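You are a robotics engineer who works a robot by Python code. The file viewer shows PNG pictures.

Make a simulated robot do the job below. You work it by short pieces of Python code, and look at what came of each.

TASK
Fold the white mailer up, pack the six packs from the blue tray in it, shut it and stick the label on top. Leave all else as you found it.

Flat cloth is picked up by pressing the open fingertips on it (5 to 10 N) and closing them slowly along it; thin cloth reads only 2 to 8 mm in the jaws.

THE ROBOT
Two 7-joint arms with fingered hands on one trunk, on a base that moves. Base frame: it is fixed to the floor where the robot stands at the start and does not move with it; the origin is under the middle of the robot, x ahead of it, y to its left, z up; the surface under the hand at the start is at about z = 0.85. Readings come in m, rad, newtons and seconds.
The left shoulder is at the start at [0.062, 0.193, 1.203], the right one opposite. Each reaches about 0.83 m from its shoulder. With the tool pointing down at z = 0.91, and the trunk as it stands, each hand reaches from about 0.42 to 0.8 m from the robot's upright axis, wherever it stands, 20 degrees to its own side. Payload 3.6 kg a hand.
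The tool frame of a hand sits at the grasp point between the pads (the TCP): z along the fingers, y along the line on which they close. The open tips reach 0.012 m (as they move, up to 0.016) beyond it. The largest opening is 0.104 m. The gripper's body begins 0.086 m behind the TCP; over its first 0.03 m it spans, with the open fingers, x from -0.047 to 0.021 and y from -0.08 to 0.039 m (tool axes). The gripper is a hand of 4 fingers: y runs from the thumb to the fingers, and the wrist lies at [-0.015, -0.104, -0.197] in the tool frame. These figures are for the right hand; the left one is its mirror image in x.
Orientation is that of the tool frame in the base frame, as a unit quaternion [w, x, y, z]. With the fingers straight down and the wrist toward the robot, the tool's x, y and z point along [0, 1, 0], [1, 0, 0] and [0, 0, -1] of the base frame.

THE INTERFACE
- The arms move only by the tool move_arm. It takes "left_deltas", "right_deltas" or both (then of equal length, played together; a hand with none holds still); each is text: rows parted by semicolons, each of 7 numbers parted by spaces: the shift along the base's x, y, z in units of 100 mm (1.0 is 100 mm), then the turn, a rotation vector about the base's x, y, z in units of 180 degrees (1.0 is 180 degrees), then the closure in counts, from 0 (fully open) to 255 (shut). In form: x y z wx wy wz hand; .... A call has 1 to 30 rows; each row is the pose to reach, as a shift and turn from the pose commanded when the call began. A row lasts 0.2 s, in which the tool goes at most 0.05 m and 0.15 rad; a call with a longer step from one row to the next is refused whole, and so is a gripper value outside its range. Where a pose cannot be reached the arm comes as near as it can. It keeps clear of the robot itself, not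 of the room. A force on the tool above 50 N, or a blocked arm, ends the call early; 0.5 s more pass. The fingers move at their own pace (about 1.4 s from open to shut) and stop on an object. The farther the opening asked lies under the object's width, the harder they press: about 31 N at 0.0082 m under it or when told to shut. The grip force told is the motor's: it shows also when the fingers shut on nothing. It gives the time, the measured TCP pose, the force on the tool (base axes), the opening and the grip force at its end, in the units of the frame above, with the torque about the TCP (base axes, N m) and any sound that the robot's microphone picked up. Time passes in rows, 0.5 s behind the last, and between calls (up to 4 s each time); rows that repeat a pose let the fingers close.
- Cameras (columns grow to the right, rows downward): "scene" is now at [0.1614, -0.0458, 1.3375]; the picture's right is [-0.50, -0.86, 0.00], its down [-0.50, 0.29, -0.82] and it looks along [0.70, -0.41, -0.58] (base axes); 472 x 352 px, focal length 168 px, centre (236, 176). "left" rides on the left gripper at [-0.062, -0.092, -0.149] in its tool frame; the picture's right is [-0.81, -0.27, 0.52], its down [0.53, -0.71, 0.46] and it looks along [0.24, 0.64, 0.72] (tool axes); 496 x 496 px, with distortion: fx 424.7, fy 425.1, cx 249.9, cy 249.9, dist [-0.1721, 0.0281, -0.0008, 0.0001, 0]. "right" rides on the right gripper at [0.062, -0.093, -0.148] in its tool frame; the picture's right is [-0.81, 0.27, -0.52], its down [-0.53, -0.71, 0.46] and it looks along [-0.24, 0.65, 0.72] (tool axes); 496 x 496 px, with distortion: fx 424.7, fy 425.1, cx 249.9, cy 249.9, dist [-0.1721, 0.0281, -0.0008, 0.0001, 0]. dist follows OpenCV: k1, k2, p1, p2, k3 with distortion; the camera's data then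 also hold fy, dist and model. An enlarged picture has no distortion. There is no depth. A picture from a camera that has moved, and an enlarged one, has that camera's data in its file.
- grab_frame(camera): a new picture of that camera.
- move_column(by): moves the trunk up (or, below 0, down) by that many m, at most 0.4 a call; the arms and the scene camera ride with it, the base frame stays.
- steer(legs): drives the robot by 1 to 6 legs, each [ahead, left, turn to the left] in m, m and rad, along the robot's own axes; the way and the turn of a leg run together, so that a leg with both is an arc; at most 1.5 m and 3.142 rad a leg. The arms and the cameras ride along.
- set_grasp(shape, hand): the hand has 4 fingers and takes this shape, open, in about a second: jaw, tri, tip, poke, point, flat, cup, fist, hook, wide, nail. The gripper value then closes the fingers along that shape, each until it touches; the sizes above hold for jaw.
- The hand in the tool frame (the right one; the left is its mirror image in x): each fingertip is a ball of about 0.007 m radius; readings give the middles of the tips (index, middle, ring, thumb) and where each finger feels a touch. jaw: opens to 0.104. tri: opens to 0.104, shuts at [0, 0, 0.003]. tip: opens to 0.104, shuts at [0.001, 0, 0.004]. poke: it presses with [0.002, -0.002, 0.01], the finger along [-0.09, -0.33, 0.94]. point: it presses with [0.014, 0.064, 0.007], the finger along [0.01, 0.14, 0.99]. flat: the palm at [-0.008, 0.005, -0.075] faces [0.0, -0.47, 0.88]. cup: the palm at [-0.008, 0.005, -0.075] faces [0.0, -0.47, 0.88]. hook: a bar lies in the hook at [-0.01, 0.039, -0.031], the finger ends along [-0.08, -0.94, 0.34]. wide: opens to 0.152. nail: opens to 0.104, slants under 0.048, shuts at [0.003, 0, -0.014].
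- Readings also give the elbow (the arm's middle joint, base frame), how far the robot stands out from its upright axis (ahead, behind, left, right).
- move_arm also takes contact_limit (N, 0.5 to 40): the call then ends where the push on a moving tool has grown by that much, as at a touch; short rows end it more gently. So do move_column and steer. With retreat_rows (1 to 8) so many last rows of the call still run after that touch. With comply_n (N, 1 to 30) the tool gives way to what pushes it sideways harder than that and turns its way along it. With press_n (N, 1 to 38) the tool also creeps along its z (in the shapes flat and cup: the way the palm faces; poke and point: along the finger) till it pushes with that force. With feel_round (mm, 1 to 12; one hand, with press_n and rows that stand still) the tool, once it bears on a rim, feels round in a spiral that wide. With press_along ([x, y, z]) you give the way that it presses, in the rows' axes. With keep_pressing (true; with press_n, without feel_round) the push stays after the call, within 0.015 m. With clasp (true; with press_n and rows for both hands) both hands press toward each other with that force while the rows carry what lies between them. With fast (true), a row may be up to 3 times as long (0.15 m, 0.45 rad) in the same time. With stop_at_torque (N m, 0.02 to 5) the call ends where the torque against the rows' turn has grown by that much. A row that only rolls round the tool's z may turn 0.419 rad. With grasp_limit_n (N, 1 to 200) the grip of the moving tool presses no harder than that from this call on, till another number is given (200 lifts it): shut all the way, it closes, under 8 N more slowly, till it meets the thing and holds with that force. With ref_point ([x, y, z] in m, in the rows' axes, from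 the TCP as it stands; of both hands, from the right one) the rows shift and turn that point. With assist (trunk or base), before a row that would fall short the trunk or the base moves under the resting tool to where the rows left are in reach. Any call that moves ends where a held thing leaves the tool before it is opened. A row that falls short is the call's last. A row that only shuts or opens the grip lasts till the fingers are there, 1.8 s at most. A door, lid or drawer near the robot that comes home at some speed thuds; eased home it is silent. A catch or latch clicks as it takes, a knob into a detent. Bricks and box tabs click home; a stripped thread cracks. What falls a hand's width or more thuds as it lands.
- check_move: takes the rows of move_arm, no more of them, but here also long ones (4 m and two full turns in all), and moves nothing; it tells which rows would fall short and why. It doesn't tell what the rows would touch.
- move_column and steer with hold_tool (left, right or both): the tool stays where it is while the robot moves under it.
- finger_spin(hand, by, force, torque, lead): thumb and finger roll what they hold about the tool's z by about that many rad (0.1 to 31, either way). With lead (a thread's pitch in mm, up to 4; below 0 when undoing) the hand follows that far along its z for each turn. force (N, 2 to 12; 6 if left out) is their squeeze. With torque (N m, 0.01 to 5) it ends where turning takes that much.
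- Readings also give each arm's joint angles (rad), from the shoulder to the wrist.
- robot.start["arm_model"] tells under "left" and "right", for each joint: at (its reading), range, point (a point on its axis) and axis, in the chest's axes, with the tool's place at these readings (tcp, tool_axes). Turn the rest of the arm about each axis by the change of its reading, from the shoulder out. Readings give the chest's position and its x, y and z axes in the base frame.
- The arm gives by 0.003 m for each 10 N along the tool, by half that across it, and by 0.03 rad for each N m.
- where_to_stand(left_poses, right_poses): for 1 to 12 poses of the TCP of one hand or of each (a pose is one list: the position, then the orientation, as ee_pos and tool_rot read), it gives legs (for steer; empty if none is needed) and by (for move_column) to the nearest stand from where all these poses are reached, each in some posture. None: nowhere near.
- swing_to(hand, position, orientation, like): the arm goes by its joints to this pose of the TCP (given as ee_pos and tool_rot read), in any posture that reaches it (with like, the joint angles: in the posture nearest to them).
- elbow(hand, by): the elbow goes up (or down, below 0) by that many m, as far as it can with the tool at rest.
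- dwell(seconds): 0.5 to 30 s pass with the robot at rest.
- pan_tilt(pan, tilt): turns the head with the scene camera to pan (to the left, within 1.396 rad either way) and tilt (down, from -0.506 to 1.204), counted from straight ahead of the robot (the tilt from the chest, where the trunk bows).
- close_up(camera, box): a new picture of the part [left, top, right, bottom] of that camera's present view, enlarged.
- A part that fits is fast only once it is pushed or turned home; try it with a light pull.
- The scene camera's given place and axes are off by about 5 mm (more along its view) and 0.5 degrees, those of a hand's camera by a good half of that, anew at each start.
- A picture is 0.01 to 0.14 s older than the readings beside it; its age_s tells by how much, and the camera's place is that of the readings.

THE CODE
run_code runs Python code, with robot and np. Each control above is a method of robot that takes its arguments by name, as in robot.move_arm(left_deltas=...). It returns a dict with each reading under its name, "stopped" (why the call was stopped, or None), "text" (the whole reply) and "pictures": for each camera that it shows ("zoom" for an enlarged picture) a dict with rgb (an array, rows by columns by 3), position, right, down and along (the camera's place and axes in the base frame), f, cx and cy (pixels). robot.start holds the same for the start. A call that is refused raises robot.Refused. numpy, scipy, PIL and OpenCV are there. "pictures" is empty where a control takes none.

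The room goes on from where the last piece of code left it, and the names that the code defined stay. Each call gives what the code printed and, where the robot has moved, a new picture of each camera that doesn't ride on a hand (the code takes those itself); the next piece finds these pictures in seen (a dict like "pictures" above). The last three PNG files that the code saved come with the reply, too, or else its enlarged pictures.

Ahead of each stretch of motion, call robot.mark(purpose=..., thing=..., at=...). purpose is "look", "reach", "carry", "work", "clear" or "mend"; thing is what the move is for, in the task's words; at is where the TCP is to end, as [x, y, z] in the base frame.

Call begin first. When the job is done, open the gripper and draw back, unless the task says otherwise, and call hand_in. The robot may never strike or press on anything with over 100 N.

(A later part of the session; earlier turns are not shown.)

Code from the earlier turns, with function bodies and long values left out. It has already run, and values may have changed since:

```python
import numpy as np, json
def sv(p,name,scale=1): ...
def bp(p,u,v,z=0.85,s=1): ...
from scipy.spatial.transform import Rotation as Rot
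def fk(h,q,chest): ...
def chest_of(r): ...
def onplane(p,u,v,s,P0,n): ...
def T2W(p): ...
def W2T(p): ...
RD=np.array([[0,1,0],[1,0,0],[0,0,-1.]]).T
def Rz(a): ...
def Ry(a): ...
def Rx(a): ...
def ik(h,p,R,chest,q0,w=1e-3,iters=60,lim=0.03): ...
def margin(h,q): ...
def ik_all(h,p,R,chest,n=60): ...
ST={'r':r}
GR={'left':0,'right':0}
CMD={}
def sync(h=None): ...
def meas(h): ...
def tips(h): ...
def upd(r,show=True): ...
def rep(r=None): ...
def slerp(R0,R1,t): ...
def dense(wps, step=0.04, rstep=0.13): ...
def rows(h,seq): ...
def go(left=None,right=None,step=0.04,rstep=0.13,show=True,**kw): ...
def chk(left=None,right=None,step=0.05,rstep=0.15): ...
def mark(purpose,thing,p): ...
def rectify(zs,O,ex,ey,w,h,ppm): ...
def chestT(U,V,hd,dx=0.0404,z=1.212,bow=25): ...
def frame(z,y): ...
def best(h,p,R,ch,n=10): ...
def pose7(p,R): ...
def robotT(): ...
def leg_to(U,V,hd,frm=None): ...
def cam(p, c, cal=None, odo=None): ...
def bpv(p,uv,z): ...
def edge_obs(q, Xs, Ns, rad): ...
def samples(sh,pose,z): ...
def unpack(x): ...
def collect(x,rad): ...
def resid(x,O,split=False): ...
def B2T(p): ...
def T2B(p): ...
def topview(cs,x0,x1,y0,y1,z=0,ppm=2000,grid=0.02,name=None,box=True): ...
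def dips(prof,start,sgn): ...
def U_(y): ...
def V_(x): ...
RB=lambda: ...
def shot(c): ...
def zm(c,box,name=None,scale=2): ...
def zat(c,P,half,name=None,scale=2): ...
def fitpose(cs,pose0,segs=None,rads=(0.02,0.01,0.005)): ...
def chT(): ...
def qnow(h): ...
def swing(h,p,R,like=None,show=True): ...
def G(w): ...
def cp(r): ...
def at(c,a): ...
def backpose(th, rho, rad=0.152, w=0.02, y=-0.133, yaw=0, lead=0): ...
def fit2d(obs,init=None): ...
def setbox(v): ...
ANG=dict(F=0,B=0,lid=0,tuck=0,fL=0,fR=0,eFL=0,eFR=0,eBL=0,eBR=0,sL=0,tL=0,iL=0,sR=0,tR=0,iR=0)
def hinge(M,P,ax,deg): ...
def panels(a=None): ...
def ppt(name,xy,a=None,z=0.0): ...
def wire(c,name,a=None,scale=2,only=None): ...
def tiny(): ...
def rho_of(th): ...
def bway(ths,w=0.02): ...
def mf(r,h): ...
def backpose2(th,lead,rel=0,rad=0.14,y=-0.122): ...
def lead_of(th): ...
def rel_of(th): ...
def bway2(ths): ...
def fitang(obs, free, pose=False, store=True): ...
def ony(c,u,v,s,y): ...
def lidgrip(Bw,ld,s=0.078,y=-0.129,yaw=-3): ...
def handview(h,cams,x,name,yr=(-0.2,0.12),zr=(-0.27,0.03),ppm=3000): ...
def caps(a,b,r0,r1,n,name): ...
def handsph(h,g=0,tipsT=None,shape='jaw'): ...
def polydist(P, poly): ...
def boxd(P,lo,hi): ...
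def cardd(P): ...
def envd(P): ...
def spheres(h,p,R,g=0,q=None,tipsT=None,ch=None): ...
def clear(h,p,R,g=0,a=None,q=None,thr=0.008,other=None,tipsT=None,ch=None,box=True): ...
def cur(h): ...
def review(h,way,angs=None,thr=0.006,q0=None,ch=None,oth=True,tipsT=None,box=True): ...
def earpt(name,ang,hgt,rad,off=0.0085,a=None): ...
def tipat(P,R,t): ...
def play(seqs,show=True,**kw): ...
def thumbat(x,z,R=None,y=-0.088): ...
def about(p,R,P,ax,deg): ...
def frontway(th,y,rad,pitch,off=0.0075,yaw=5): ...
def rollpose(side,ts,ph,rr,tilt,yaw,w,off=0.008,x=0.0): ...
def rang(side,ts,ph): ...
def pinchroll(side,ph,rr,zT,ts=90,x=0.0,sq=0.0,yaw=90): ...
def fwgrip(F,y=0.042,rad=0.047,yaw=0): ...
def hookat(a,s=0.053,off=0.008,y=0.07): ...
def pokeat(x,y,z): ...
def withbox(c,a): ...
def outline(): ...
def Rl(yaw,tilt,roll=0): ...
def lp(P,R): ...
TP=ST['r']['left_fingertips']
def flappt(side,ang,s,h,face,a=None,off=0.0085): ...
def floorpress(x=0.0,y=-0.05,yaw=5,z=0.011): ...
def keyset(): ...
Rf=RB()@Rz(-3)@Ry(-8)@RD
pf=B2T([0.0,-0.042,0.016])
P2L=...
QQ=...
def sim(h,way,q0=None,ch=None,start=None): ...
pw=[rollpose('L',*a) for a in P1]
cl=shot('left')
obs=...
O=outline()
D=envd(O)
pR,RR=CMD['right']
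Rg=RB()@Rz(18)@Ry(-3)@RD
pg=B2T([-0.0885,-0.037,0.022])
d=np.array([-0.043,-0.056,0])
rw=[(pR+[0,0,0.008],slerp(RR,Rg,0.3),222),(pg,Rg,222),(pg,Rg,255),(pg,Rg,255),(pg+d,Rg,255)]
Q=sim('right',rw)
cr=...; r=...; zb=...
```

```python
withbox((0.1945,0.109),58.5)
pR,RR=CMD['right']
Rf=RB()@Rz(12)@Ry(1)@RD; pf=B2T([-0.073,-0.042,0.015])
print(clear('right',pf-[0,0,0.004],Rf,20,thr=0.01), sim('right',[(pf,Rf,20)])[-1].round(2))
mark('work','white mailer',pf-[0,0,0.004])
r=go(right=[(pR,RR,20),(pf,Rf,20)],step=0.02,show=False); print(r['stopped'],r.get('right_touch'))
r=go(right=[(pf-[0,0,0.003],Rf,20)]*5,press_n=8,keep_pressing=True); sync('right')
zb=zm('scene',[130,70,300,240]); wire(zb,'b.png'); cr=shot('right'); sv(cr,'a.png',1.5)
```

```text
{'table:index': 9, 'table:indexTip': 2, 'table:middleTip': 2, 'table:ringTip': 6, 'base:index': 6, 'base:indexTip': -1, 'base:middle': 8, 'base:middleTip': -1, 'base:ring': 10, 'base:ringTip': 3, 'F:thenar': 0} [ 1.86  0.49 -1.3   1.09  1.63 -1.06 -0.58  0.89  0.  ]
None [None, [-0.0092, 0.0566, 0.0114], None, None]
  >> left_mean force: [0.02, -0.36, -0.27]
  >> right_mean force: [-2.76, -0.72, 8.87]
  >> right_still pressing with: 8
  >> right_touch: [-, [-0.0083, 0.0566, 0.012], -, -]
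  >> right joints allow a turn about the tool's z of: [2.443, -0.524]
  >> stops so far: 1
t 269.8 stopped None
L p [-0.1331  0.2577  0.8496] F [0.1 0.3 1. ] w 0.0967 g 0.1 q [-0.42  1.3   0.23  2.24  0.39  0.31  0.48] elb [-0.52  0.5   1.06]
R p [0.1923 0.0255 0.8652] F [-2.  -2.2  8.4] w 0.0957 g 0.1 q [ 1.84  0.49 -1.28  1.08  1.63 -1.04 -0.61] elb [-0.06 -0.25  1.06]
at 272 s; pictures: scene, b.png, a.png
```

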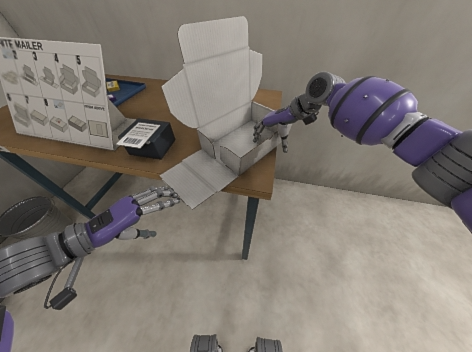

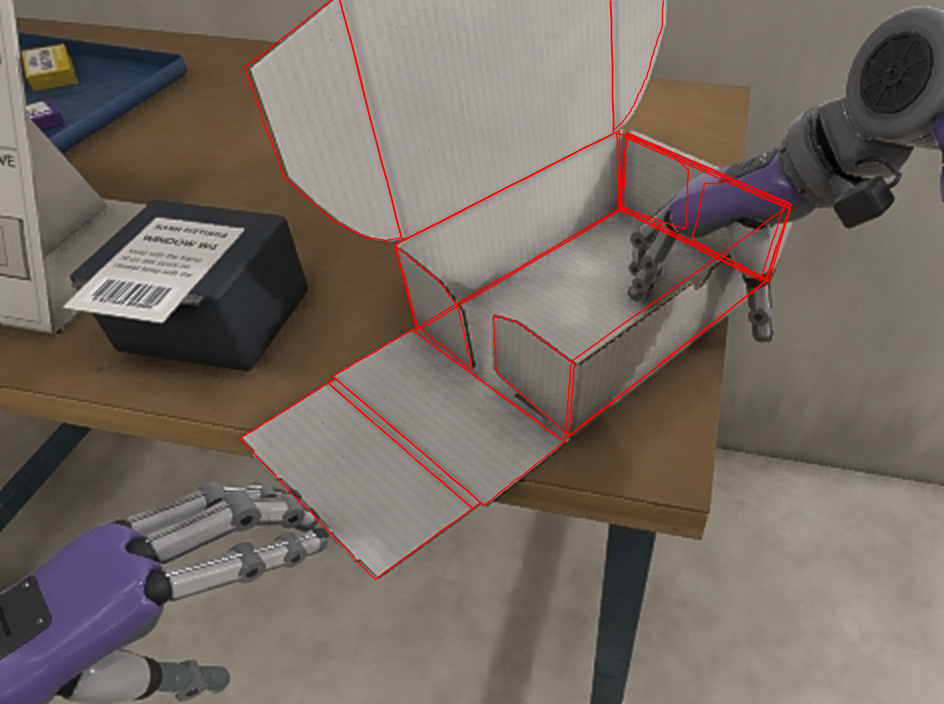

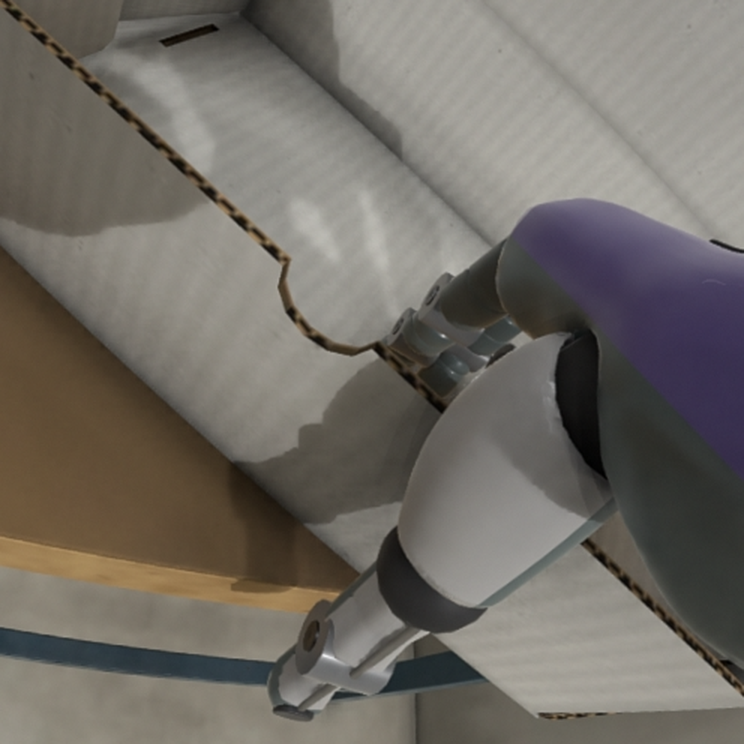

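```python
obs=[(zb,241,438,2,'iL',(.0815,.2952),0),(zb,374,577,2,'iL',(-.0815,.2952),0),(zb,567,439,2,'F',(-.0867,.13),-0.003),(zb,577,365,2,'F',(-.1652,.13),-0.003),(zb,623,131,2,'B',(.1652,-.13),0),(zb,399,243,2,'B',(.1652,.13),0),
(zb,251,67,2,'fL',(.305,.1916),0),(zb,474,367,2,'eBL',(.091,.213),-0.0015),(zb,493,316,2,'eFL',(-.1475,.213),-0.0015),(cr,288,261,1.5,'F',(-.1652,.011),-0.0015),(cr,378,345,1.5,'F',(-.1652,-.011),-0.0015)]
fitang(obs,['F','B','lid','eBL','eFL'],pose=True)
sync('left'); print(T2B(tips('left')).round(3))
P1=[(0,0,0.104,48,102,0.104,0.028),(0,0,0.06,48,103,0.104,0.028)]
pw=[rollpose('L',*a) for a in P1]; w2=[rollpose('L',*a) for a in P2L]
q=review('left',pw+w2,[{}]*2+[rang('L',a[0],0) for a in P2L])
Q=sim('left',pw+w2+[pinchroll('L',*a)[:3] for a in QQ]); print(Q[::4].round(2))
tiny()
```

```text
{'F': 87.1, 'B': 83.9, 'lid': 0.4, 'eBL': 84.5, 'eFL': 92.9} [196.8 108.2  58.4] res px [1.9 3.  2.6 3.7 1.2 1.2 0.1 1.3 1.2 1.1 2.3]
[[-0.055  0.316  0.033]
 [-0.04   0.312  0.035]
 [-0.024  0.313  0.038]
 [-0.041  0.402 -0.045]]
0 [-0.002  0.366 -0.072] m0.74  {}
1 [-0.001  0.322 -0.072] m0.76  {'iL:middleP': 5, 'iL:middle': -1, 'iL:ringP': 0, 'iL:ring': 0}
2 [-0.001  0.319 -0.032] m0.65  {'iL:indexP': 6, 'iL:index': -6, 'iL:indexTip': 2, 'iL:middle': -7, 'iL:middleTip': 1, 'iL:ringP': 4, 'iL:ring': -8, 'iL:ringTip': -3}
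3 [-0.002  0.311  0.001] m0.55  {'iL:indexP': 6, 'iL:index': -3, 'iL:indexTip': 2, 'iL:middle': -8, 'iL:middleTip': 1, 'iL:ringP': 2, 'iL:ring': -8, 'iL:ringTip': -3}
4 [-0.003  0.296  0.035] m0.43  {'iL:index': 2, 'iL:indexTip': 3, 'iL:middle': -4, 'iL:middleTip': 1, 'iL:ringP': 5, 'iL:ring': -5, 'iL:ringTip': -2}
5 [-0.005  0.273  0.065] m0.35  {'iL:index': 4, 'iL:indexTip': 3, 'iL:middle': 0, 'iL:middleTip': 1, 'iL:ring': -1, 'iL:ringTip': -1}
6 [-0.007  0.246  0.086] m0.30  {'iL:index': 5, 'iL:indexTip': 2, 'iL:middle': 3, 'iL:middleTip': 1, 'iL:ring': 2, 'iL:ringTip': 0}
7 [-0.009  0.218  0.1  ] m0.28  {'iL:index': 5, 'iL:indexTip': 2, 'iL:middle': 4, 'iL:middleTip': 1, 'iL:ring': 5, 'iL:ringTip': 1}
8 [-0.011  0.193  0.107] m0.30  {'iL:index': 5, 'iL:indexTip': 1, 'iL:middle': 5, 'iL:middleTip': 1, 'iL:ringTip': 3}
[[-0.28  1.34  0.05  2.13  0.39  0.44  0.48  0.38  0.  ]
 [ 0.34  1.2  -0.51  1.77  0.09  0.68  0.73  0.75  0.  ]
 [ 0.41  1.28 -0.48  1.92  0.12  0.54  0.82  0.59  0.  ]
 [ 0.54  1.39 -0.47  2.12  0.16  0.27  0.95  0.39  0.  ]
 [ 1.58  1.38 -1.38  2.22  0.05 -0.08  1.26  0.29  0.  ]
 [ 1.77  1.23 -1.5   2.2   0.11 -0.27  1.27  0.31  0.  ]
 [ 0.97  0.99 -0.73  2.08 -0.58 -0.09  1.58  0.43  0.  ]
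 [ 0.67  0.45 -0.27  1.86 -0.74  0.35  1.34  0.65  0.  ]
 [ 1.    0.85 -0.74  1.97 -0.71 -0.06  1.64  0.54  0.  ]
 [ 1.66  1.01 -1.43  2.   -0.27 -0.27  1.56  0.51  0.  ]
 [ 2.13  0.93 -1.88  1.97  0.18 -0.33  1.39  0.54  0.  ]
 [ 2.51  0.69 -2.3   1.87  0.63 -0.27  1.29  0.27  0.  ]
 [ 2.66  0.44 -2.54  1.76  1.47 -0.18  0.7   0.03  0.  ]]
at 272 s; pictures: none.png
```

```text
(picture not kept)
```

```python
mid=rollpose('L',0,0,0.106,46,101,0.104,-0.01)
mark('reach','white mailer',pw[-1][0])
r=go(left=[mid]+pw,step=0.035,show=False); print(r['stopped'],r.get('left_touch'))
if not r.get('bad'):
    mark('work','white mailer',w2[-1][0])
    r=go(left=w2[:3]+[w2[2]]*2,step=0.03); print(mf(r,'left'),mf(r,'right'))
    ANG.update(rang('L',37,0))
zb=zm('scene',[150,80,280,210]); wire(zb,'b.png')
```

```text
None None
  >> left_mean force: [0.21, 0.54, -0.6]
  >> left_touch: [-, [0.0112, 0.0739, -0.0123], -, -]
  >> right_mean force: [-1.81, -0.91, 8.48]
  >> right_still pressing with: 8
  >> right_touch: [-, [-0.0076, 0.0578, 0.0103], -, -]
  >> left joints allow a turn about the tool's z of: [4.014, -1.222]
  >> stops so far: 1
t 276.7 stopped None
L p [-0.056   0.2628  0.8897] F [-0.7  0.5 -0.9] w 0.0967 g 0.2 q [ 0.45  1.38 -0.41  2.08  0.16  0.34  0.91] elb [-0.46  0.51  1.05]
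R p [0.1927 0.0252 0.8648] F [-2.6 -0.5  8.1] w 0.0963 g 0.0 q [ 1.84  0.49 -1.28  1.08  1.63 -1.04 -0.61] elb [-0.07 -0.25  1.06]
[ 0.5064  0.2815 -0.6   ] [-1.9741  0.4553  8.48  ]
at 278 s; pictures: scene, b.png
```

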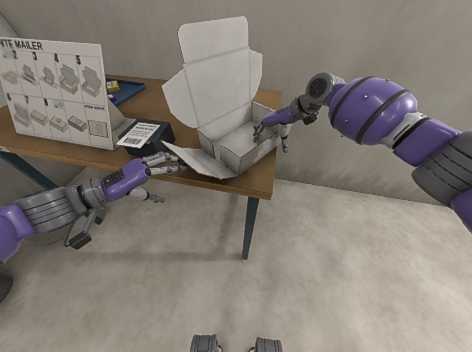

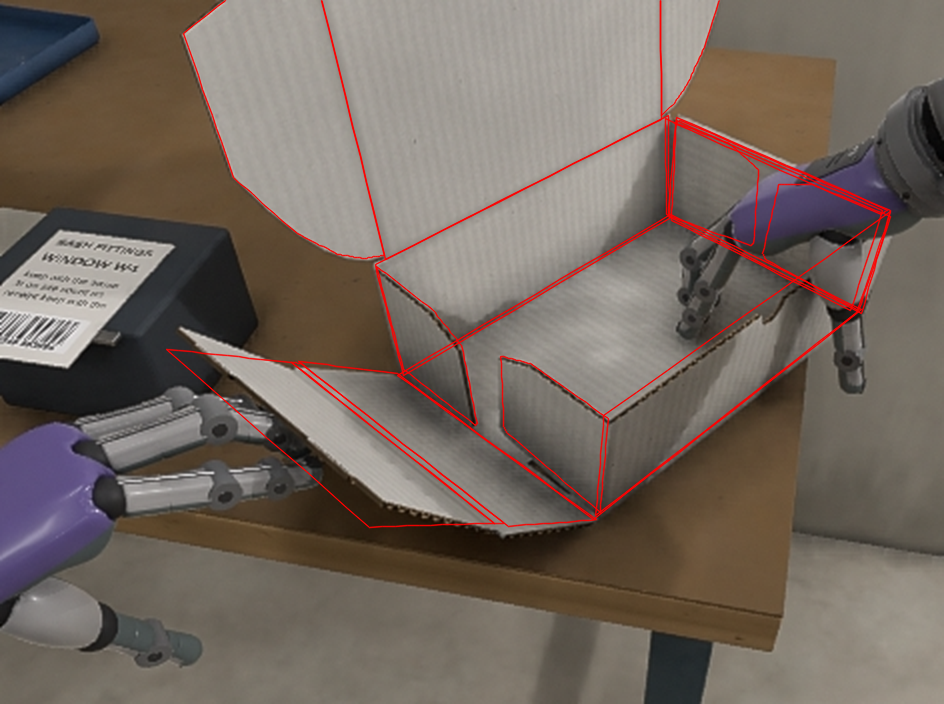

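```python
p35=pinchroll('L',35,0.048,0.066)[:3]
mark('work','white mailer',p35[0])
r=go(left=w2[3:]+[p35]*3,step=0.025,rstep=0.1); print(mf(r,'left'),mf(r,'right'))
ANG.update(rang('L',90,35)); ANG.update(eFL=90,eBL=90)
print(T2B(tips('left')).round(4))
zb=zm('scene',[160,70,280,190]); wire(zb,'b.png'); cl=shot('left'); sv(cl,'a.png',1.5); cr=shot('right'); sv(cr,'c.png',1.5)
```

```text
>> left_mean force: [-2.9, 2.78, 2.03]
  >> left_touch: [[-0.0098, 0.0246, 0.0107], -, -, [-0.0056, -0.0146, 0.0091]]
  >> right_mean force: [0.95, -1.18, 7.38]
  >> right_still pressing with: 8
  >> right_touch: [-, [-0.0083, 0.0571, 0.0117], -, -]
  >> left joints allow a turn about the tool's z of: [4.363, -2.618]
  >> stops so far: 1
t 281.6 stopped None
L p [0.0817 0.1681 0.9526] F [-2.5  2.   1.8] w 0.0395 g 0.1 q [ 0.88  0.76 -0.59  1.96 -0.68  0.02  1.52] elb [-0.36  0.42  0.92]
R p [0.1948 0.0245 0.8655] F [ 2.3 -1.   7.3] w 0.0957 g 0.0 q [ 1.84  0.49 -1.28  1.07  1.62 -1.04 -0.6 ] elb [-0.06 -0.25  1.06]
[-0.4569  3.9912  2.03  ] [-0.0223 -1.5147  7.38  ]
[[-0.0151  0.1158  0.1205]
 [ 0.0017  0.1136  0.1249]
 [ 0.0193  0.1142  0.1308]
 [-0.0099  0.1355  0.0868]]
at 282 s; pictures: scene, b.png, a.png, c.png
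```

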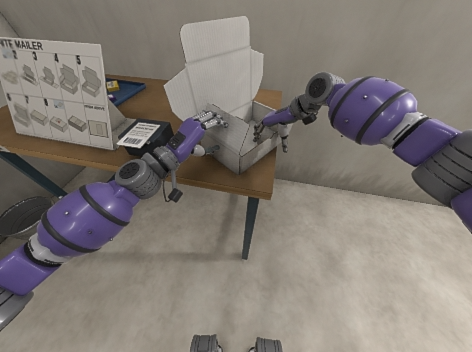

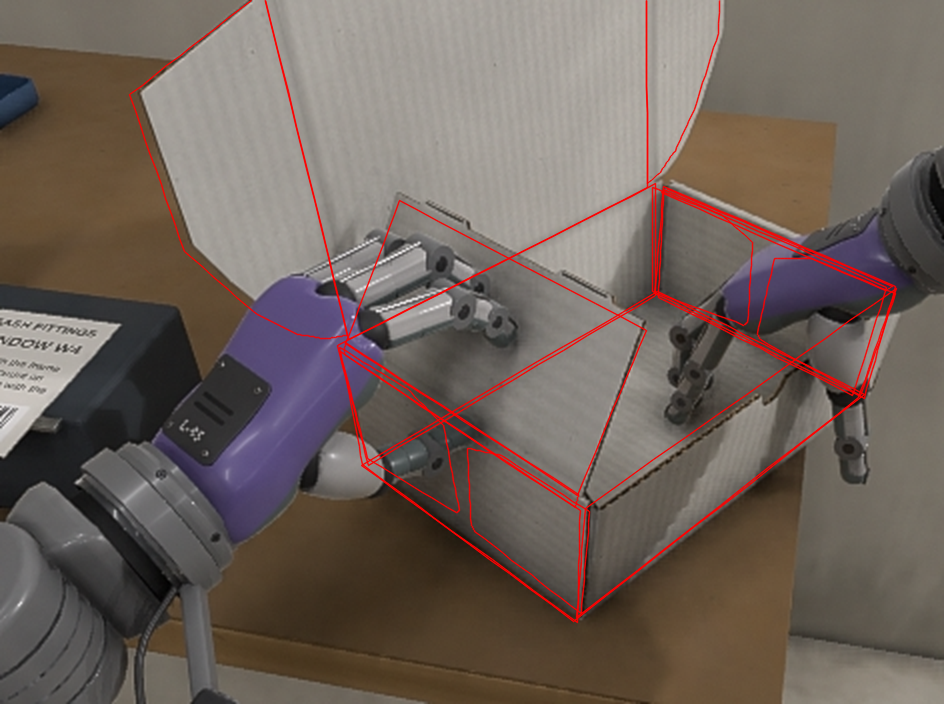

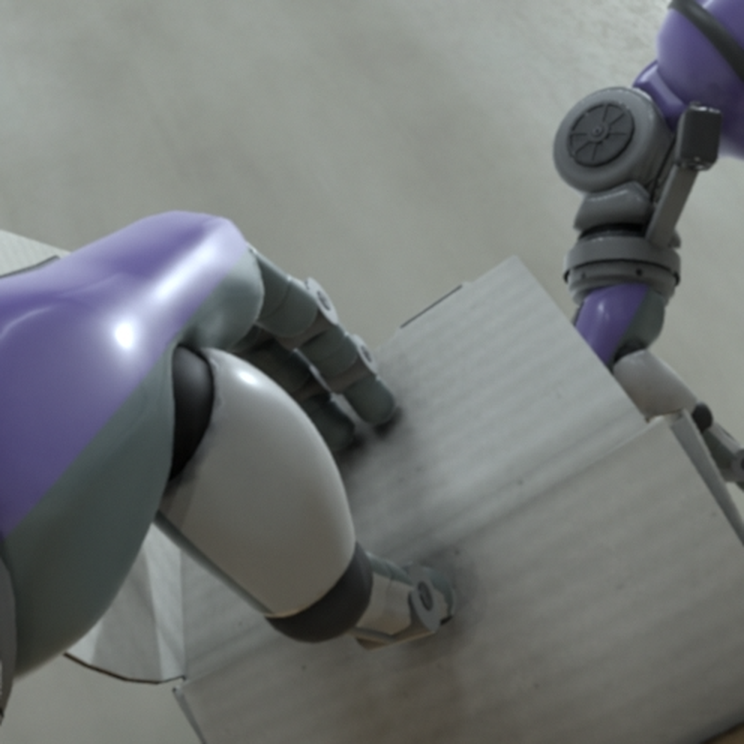

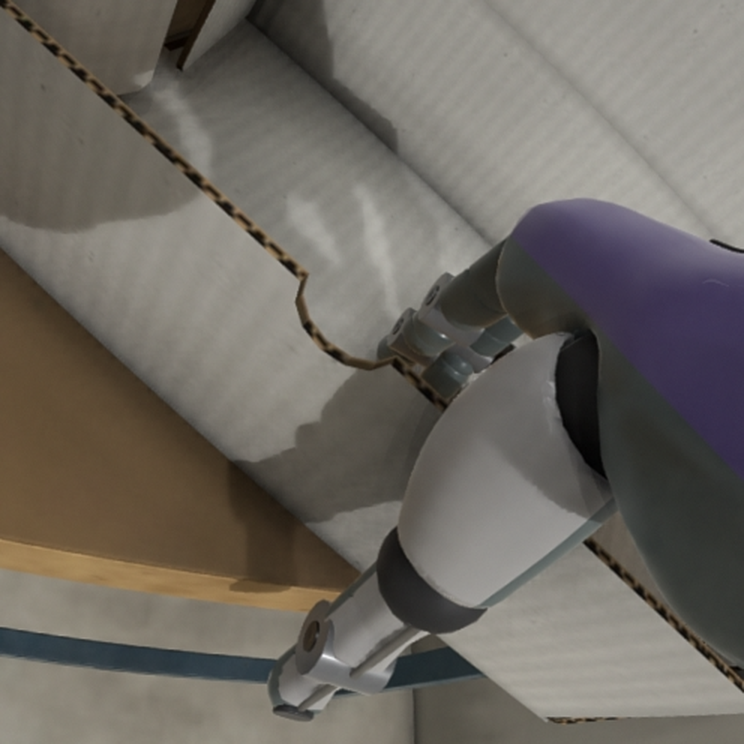

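```python
print(p35[2],GR, ST['r']['left_fingertips'])
print(ST['r']['text'])
p,R=meas('left'); print(T2B(p),T2B(p35[0]),np.degrees(Rot.from_matrix(R@p35[1].T).magnitude()))
for a in QQ:
    w=pinchroll('L',*a); print(a,w[2],round(w[3]),T2B(w[0]).round(4))
r=robot.grab_frame(camera='left'); print(r.keys())
zat('left',ppt('tL',(-.01,.215)),130,'a.png',1.6);
```

```text
122 {'left': 122, 'right': 20} [[-0.0059, 0.0248, 0.0028], [0.0109, 0.0297, 0.0029], [0.0285, 0.0348, -0.0001], [-0.0006, -0.0142, 0.0003]]
time: 281.6
left_ee_pos: [0.4298, -0.423, 0.9526]
left_tool_rot: [0.493, 0.799, 0.292, 0.181]
left_contact_force: [-1.7, 2.7, 1.8]
left_mean force: [-2.9, 2.78, 2.03]
left_wrist_torque: [-0.04, 0.0, -0.03]
left_width: 0.0395
left_gripper_force: 0.1
left_shape: jaw
left_fingertips: [[-0.0059, 0.0248, 0.0028], [0.0109, 0.0297, 0.0029], [0.0285, 0.0348, -0.0001], [-0.0006, -0.0142, 0.0003]]
left_touch: [[-0.0098, 0.0246, 0.0107], -, -, [-0.0056, -0.0146, 0.0091]]
left_joint angles: [0.883, 0.763, -0.593, 1.957, -0.682, 0.017, 1.517]
left_elbow: [0.0928, -0.0378, 0.915]
right_ee_pos: [0.4909, -0.5953, 0.8655]
right_tool_rot: [0.004, 0.327, 0.945, -0.003]
right_contact_force: [1.8, -1.7, 7.3]
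right_mean force: [0.95, -1.18, 7.38]
right_still pressing with: 8
right_wrist_torque: [0.23, -0.3, -0.18]
right_width: 0.0957
right_gripper_force: 0.0
right_shape: jaw
right_fingertips: [[0.0064, 0.0549, 0.0044], [-0.0132, 0.0545, 0.0036], [-0.0277, 0.0561, 0.0007], [0.0002, -0.0556, 0.003]]
right_touch: [-, [-0.0083, 0.0571, 0.0117], -, -]
right_joint angles: [1.843, 0.487, -1.279, 1.072, 1.623, -1.044, -0.599]
right_elbow: [0.1621, -0.7699, 1.0614]
left joints allow a turn about the tool's z of: [4.363, -2.618]
trunk travel left (down, up): [-0.362, 0.174]
robot x, y, heading: [-0.1446, -0.4047, -0.152]
stands out: [0.723, 0.27, 0.475, 0.387]
chest position: [-0.0875, -0.4142, 1.1404]
chest axes: [[0.8485, -0.132, -0.5125], [0.1535, 0.9881, -0.0003], [0.5064, -0.0785, 0.8587]]
head pan, tilt: [0.051, 0.85]
stops so far: 1
[-0.0093  0.1294  0.0996] [-0.011   0.1299  0.0983] 0.5258104171592081
(20, 0.05, 0.067) 122 75 [-0.011   0.1363  0.1011]
(35, 0.048, 0.066) 122 63 [-0.011   0.1299  0.0983]
(50, 0.048, 0.065) 119 53 [-0.011   0.1237  0.0948]
(65, 0.049, 0.063) 115 42 [-0.011   0.118   0.0896]
(80, 0.05, 0.06) 114 33 [-0.011   0.1137  0.0826]
(95, 0.05, 0.056) 117 25 [-0.011   0.1115  0.074 ]
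(110, 0.05, 0.051) 125 18 [-0.011   0.1111  0.0647]
(122, 0.05, 0.046) 135 14 [-0.011   0.1121  0.0568]
(142, 0.05, 0.039) 160 6 [-0.011   0.116   0.0454]
(159, 0.05, 0.033) 188 2 [-0.011   0.1214  0.0371]
(180, 0.047, 0.031) 231 -4 [-0.011   0.1297  0.0337]
dict_keys(['stopped', 'text', 'taken', 'pictures'])
at 282 s; pictures: a.png
```

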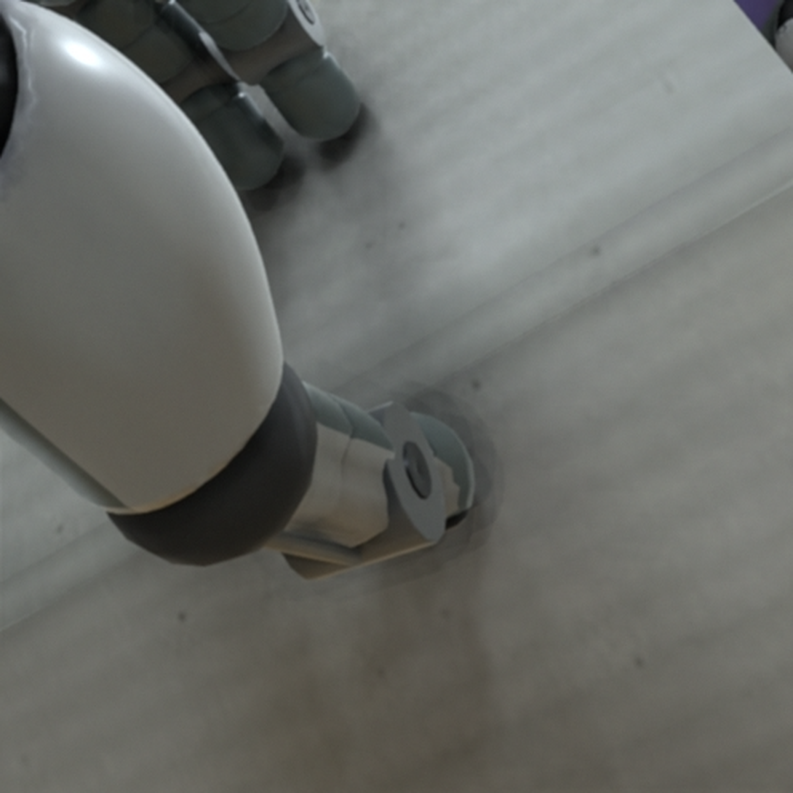

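```python
Q=[(50,0.048,0.065),(65,0.049,0.063),(80,0.05,0.06),(95,0.05,0.056),(104,0.05,0.053),(113,0.05,0.05),(122,0.05,0.046)]
way=[pinchroll('L',*a)[:3] for a in Q]
review('left',way,[rang('L',90,a[0]) for a in Q],thr=-0.002)
mark('work','white mailer',way[-1][0])
r=go(left=way,step=0.008,rstep=0.1,contact_limit=9); print(mf(r,'left'),mf(r,'right'))
ANG.update(rang('L',90,122)); print(T2B(tips('left')).round(4))
zb=zm('scene',[170,80,280,190]); wire(zb,'b.png',only=['iL','sL','F','B']); cr=shot('right'); sv(cr,'c.png',1.5)
```

```text
0 [-0.011  0.124  0.095] m0.52  {}
1 [-0.011  0.118  0.09 ] m0.51  {}
2 [-0.011  0.114  0.083] m0.54  {}
3 [-0.011  0.111  0.074] m0.47  {}
4 [-0.011  0.111  0.068] m0.36  {}
5 [-0.011  0.111  0.063] m0.25  {}
6 [-0.011  0.112  0.057] m0.17  {}
  >> left_touch: [[-0.0067, 0.027, 0.0083], [0.0151, 0.0309, 0.0111], -, [-0.0006, -0.0213, 0.0042]]
  >> right_still pressing with: 8
  >> right_touch: [-, [-0.0082, 0.0583, 0.0105], -, -]
  >> left joints allow a turn about the tool's z of: [0.175, -2.793]
  >> stops so far: 1
t 284.8 stopped None
L p [0.0969 0.1595 0.913 ] F [-2.9  1.4  4.3] w 0.0461 g 3.5 q [ 2.55  0.63 -2.34  1.84  0.86 -0.26  1.13] elb [-0.21  0.41  1.22]
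R p [0.1942 0.026  0.8645] F [ 1.  -0.4  7.5] w 0.0957 g 0.1 q [ 1.84  0.49 -1.28  1.07  1.62 -1.04 -0.6 ] elb [-0.06 -0.25  1.06]
[-0.3016  3.2387  4.3   ] [ 0.1688 -1.0495  7.5   ]
[[-0.0144  0.0826  0.0637]
 [ 0.0028  0.079   0.0641]
 [ 0.0185  0.0848  0.0662]
 [-0.0089  0.1375  0.0506]]
at 285 s; pictures: scene, b.png, c.png
```

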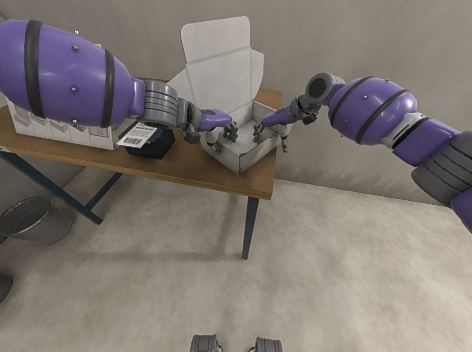

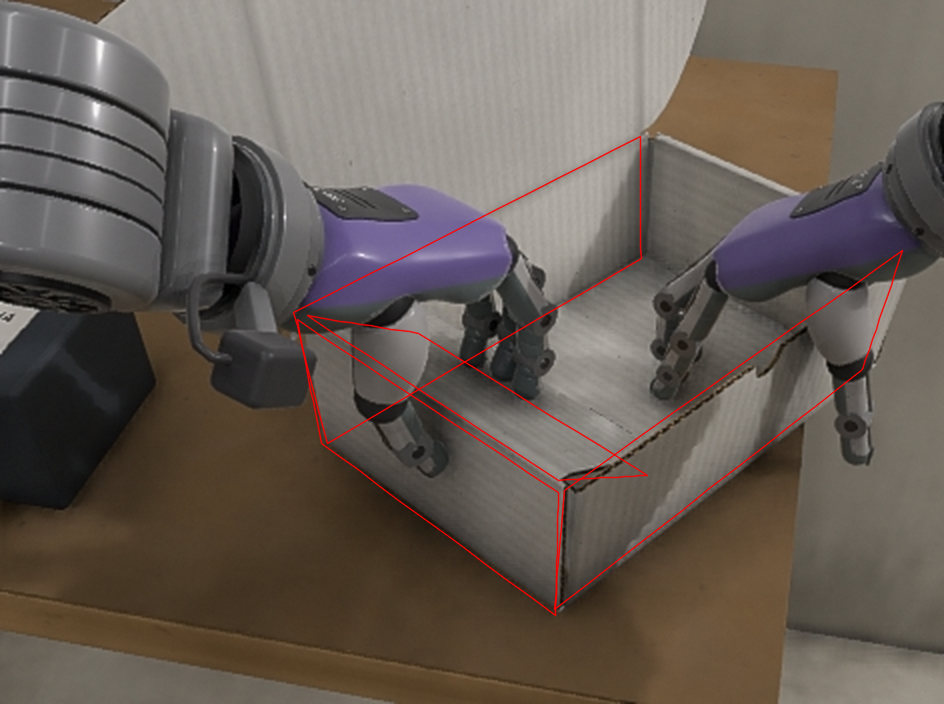

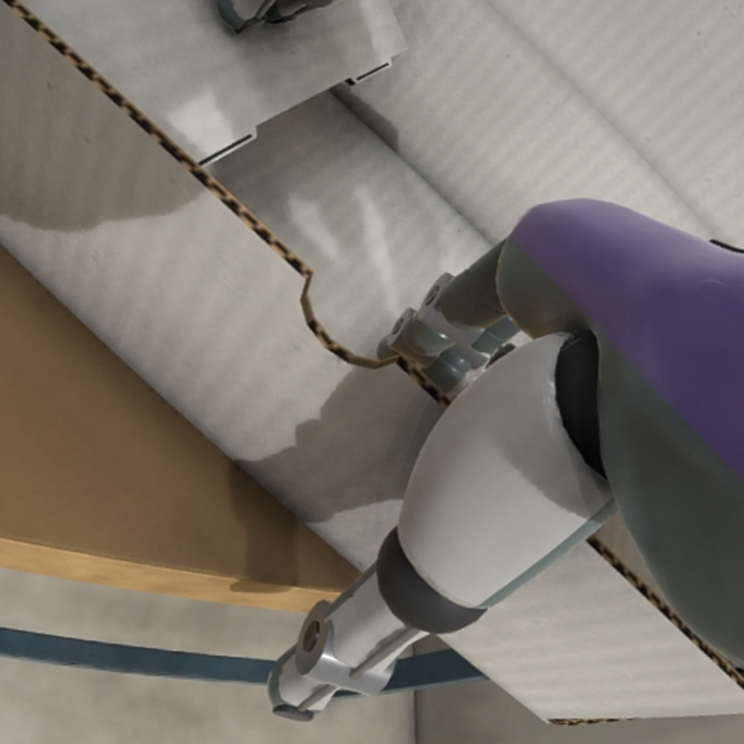

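```python
Q=[(132,0.05,0.043),(142,0.05,0.039),(151,0.05,0.035),(159,0.05,0.033),(166,0.049,0.032),(173,0.048,0.031),(180,0.047,0.031)]
way=[pinchroll('L',*a)[:3] for a in Q]
dy=RB()@np.array([0,-0.002,0]); way=[(p+dy,R,g) for p,R,g in way]
s=dense({'left':way},0.05,0.15); t=robot.check_move(left_deltas=rows('left',s['left']))['text']; print(t[:300])
if t.startswith('every row'):
    mark('work','white mailer',way[-1][0])
    r=go(left=way+[way[-1]]*2,step=0.008,rstep=0.08,contact_limit=12,grasp_limit_n=22); print(mf(r,'left'),mf(r,'right'))
    ANG.update(rang('L',90,175)); print(T2B(tips('left')).round(4))
    zb=zm('scene',[170,80,280,190]); wire(zb,'b.png',only=['iL','sL','F','B']); cr=shot('right'); sv(cr,'c.png',1.5)
```

```text
every row is in reach
left fingertips at the last pose, as now bent (base frame): [[0.445, -0.452, 0.881], [0.46, -0.443, 0.881], [0.469, -0.429, 0.885], [0.413, -0.404, 0.886]]
  >> left_mean force: [2.49, -1.45, 1.74]
  >> left_touch: [[-0.0061, 0.0149, 0.0044], [0.011, 0.0147, 0.0043], -, [0.0003, -0.0079, 0.0015]]
  >> right_mean force: [0.7, -0.68, 8.09]
  >> right_still pressing with: 8
  >> right_touch: [-, [-0.008, 0.0569, 0.0123], -, -]
  >> left joints allow a turn about the tool's z of: [0.0, 0.0]
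  >> stops so far: 1
t 287.4 stopped None
L p [0.085  0.166  0.8891] F [ 2.3 -1.2  1.8] w 0.0238 g 14.5 q [ 2.6   0.46 -2.41  1.68  1.78 -0.41  0.37] elb [-0.19  0.37  1.24]
R p [0.1934 0.0254 0.8654] F [ 1.3 -0.6  8.4] w 0.0968 g 0.1 q [ 1.84  0.49 -1.28  1.08  1.62 -1.04 -0.6 ] elb [-0.06 -0.25  1.06]
[ 0.9905 -2.7058  1.74  ] [ 0.1046 -0.9703  8.09  ]
[[-0.015   0.1067  0.0312]
 [ 0.0019  0.1055  0.0321]
 [ 0.0179  0.1055  0.0349]
 [-0.0094  0.1386  0.0355]]
at 287 s; pictures: scene, b.png, c.png
```

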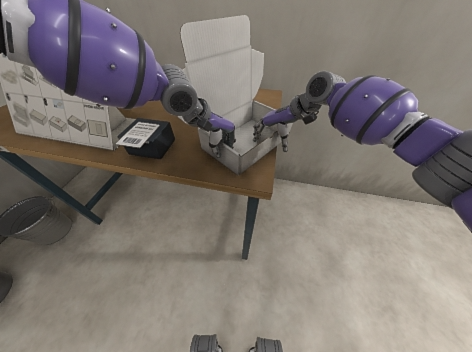

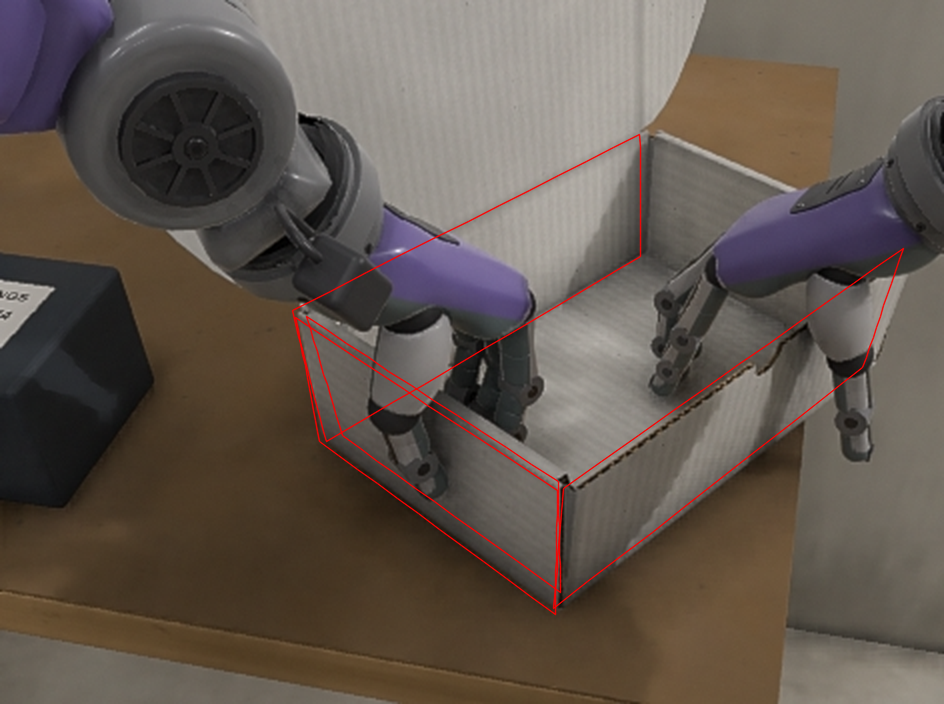

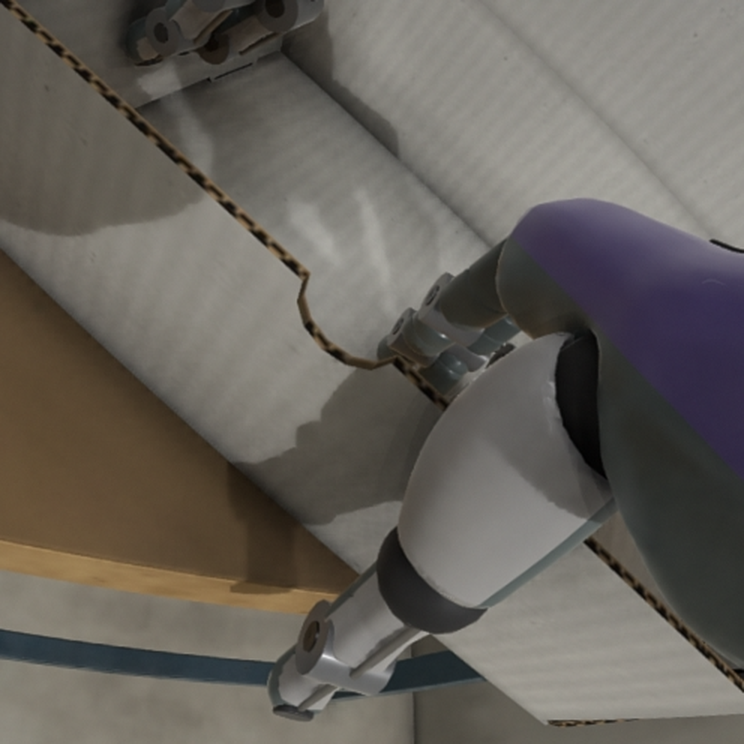

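```python
p0,R0=CMD['left']; fy=RB()@np.array([0,1.,0])
R1=RB()@Rz(-90)@Ry(-1)@RD
way=[(p0+[0,0,0.002],slerp(R0,R1,0.5),255),(p0+[0,0,0.003]+fy*0.0005,R1,255)]
mark('work','white mailer',way[-1][0])
r=go(left=way+[way[-1]]*3,grasp_limit_n=200); print(mf(r,'left'),mf(r,'right'))
print(T2B(tips('left')).round(4))
zb=zm('scene',[200,115,270,185],'b.png'); zat('right',ppt('base',(.04,.125)),90,'c.png',1.6); sv(shot('left'),'a.png',1.5)
```

```text
>> left_mean force: [-1.33, 2.21, -0.12]
  >> left_touch: [[-0.0057, 0.0069, 0.0028], [0.0106, 0.0073, 0.0016], -, [-0.0005, -0.0017, 0.0012]]
  >> right_mean force: [0.66, -0.63, 7.97]
  >> right_still pressing with: 8
  >> right_touch: [-, [-0.0075, 0.0569, 0.0124], -, -]
  >> left joints allow a turn about the tool's z of: [0.0, 0.0]
  >> stops so far: 1
t 288.9 stopped None
L p [0.0846 0.1667 0.8893] F [-3.6  2.9 -0.6] w 0.0132 g 25.9 q [ 2.6   0.51 -2.42  1.75  1.54 -0.33  0.57] elb [-0.19  0.38  1.24]
R p [0.1935 0.0249 0.8649] F [ 1.1 -1.2  7.8] w 0.0957 g 0.1 q [ 1.84  0.49 -1.28  1.07  1.62 -1.04 -0.6 ] elb [-0.07 -0.25  1.06]
[ 0.3875  2.5501 -0.12  ] [ 0.1057 -0.9063  7.97  ]
[[-0.0146  0.115   0.0339]
 [ 0.0022  0.1137  0.0349]
 [ 0.0174  0.1127  0.0376]
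 [-0.0106  0.133   0.0354]]
at 289 s; pictures: scene, b.png, c.png, a.png
```

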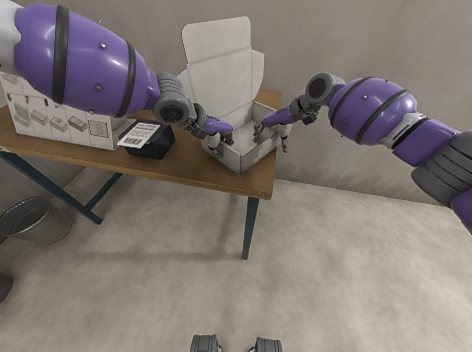

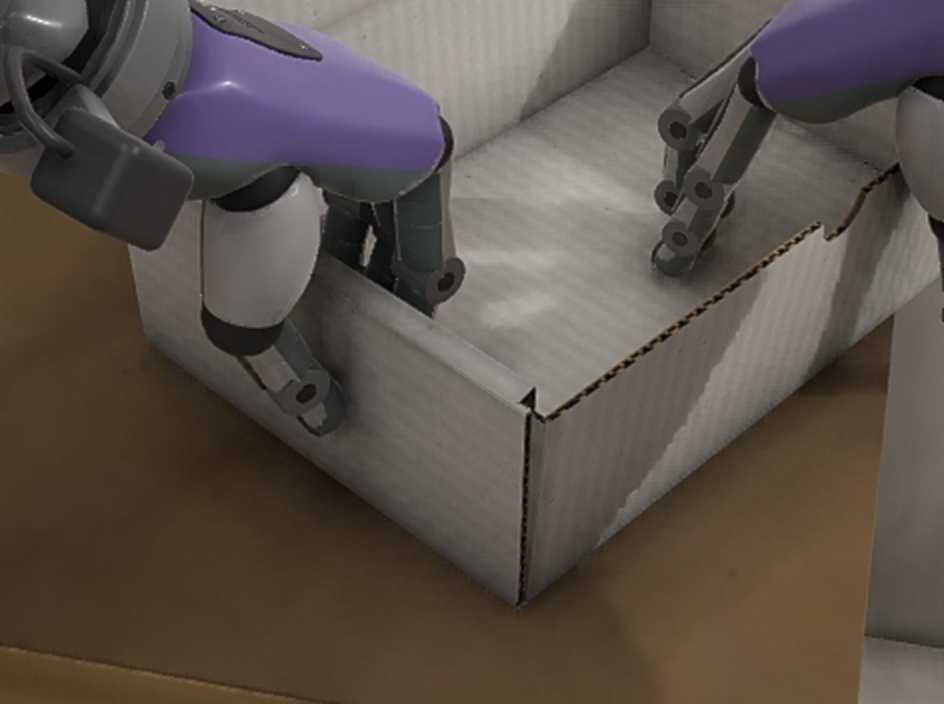

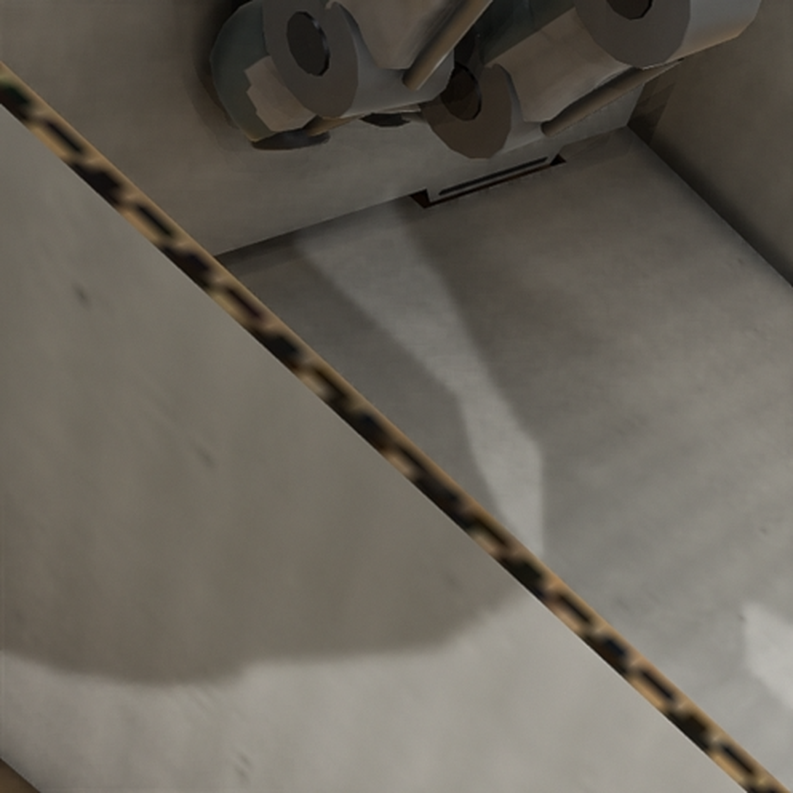

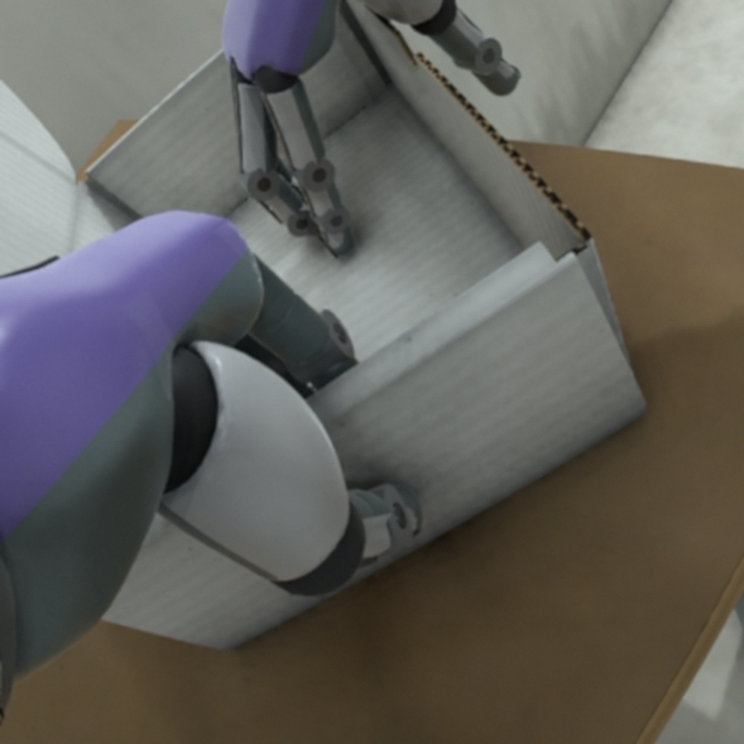

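```python
sync('right'); pR,RR=CMD['right']
TPR=[[-t[0],t[1],t[2]] for t in TP]; TKR=np.array(TPR[0])
Rq=RB()@Rz(10)@Ry(-26)@RD
def rp(P,R): return (tipat(P,R,TKR),R,0)
up=[(pR+[0,0,0.02],RR,20),(B2T([-0.078,-0.035,0.085]),slerp(RR,Rq,0.15),40),(B2T([-0.095,0.01,0.125]),slerp(RR,Rq,0.6),120)]
w0=rp(B2T([-0.085,0.08,0.125]),Rq); w1=rp(B2T([-0.066,0.122,0.102]),Rq)
q=review('right',up); review('right',[w0,w1,rp(B2T([-0.063,0.124,0.085]),Rq)],tipsT=TPR,q0=q)
mark('reach','white mailer',w1[0])
r=go(right=up,step=0.04,show=False); print(r['stopped'])
r=upd(robot.set_grasp(shape='poke',hand='right'),True); GR['right']=0
zb=zm('scene',[185,95,295,205]); wire(zb,'b.png',only=['iL','sL','F','B']); cl=shot('left'); sv(cl,'a.png',1.5)
```

```text
0 [-0.073 -0.041  0.032] m0.90  {}
1 [-0.078 -0.035  0.085] m0.91  {}
2 [-0.095  0.01   0.125] m0.92  {}
0 [-0.084  0.078  0.127] m0.64  {}
1 [-0.065  0.12   0.104] m0.58  {'other:indexP': 25, 'other:index': 26, 'other:middleP': 11, 'other:middle': 19, 'other:ringP': 26}
2 [-0.062  0.122  0.087] m0.59  {'eFL:indexTip': 5, 'sL:indexTip': 5, 'tL:indexTip': 0, 'iL:indexTip': 1, 'other:indexP': 22, 'other:index': 26, 'other:middleP': 1, 'other:middle': 10, 'other:ringP': 19, 'other:ring': 26}
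None
  >> left_touch: [[-0.0073, 0.0072, 0.0029], [0.0108, 0.007, 0.0026], [0.0272, 0.0059, -0.0013], [-0.0014, -0.0016, 0.0013]]
  >> stops so far: 1
t 292.2 stopped None
L p [0.084  0.1652 0.8903] F [0.4 0.3 0.2] w 0.0096 g 31.0 q [ 2.6   0.51 -2.42  1.75  1.55 -0.33  0.55] elb [-0.19  0.38  1.24]
R p [0.1364 0.033  0.9731] F [0.3 0.  0.4] w 0.0 g 0.0 q [ 1.86  0.75 -1.16  1.59  1.65 -0.94 -0.33] elb [-0.09 -0.32  1.08]
at 292 s; pictures: scene, b.png, a.png
```

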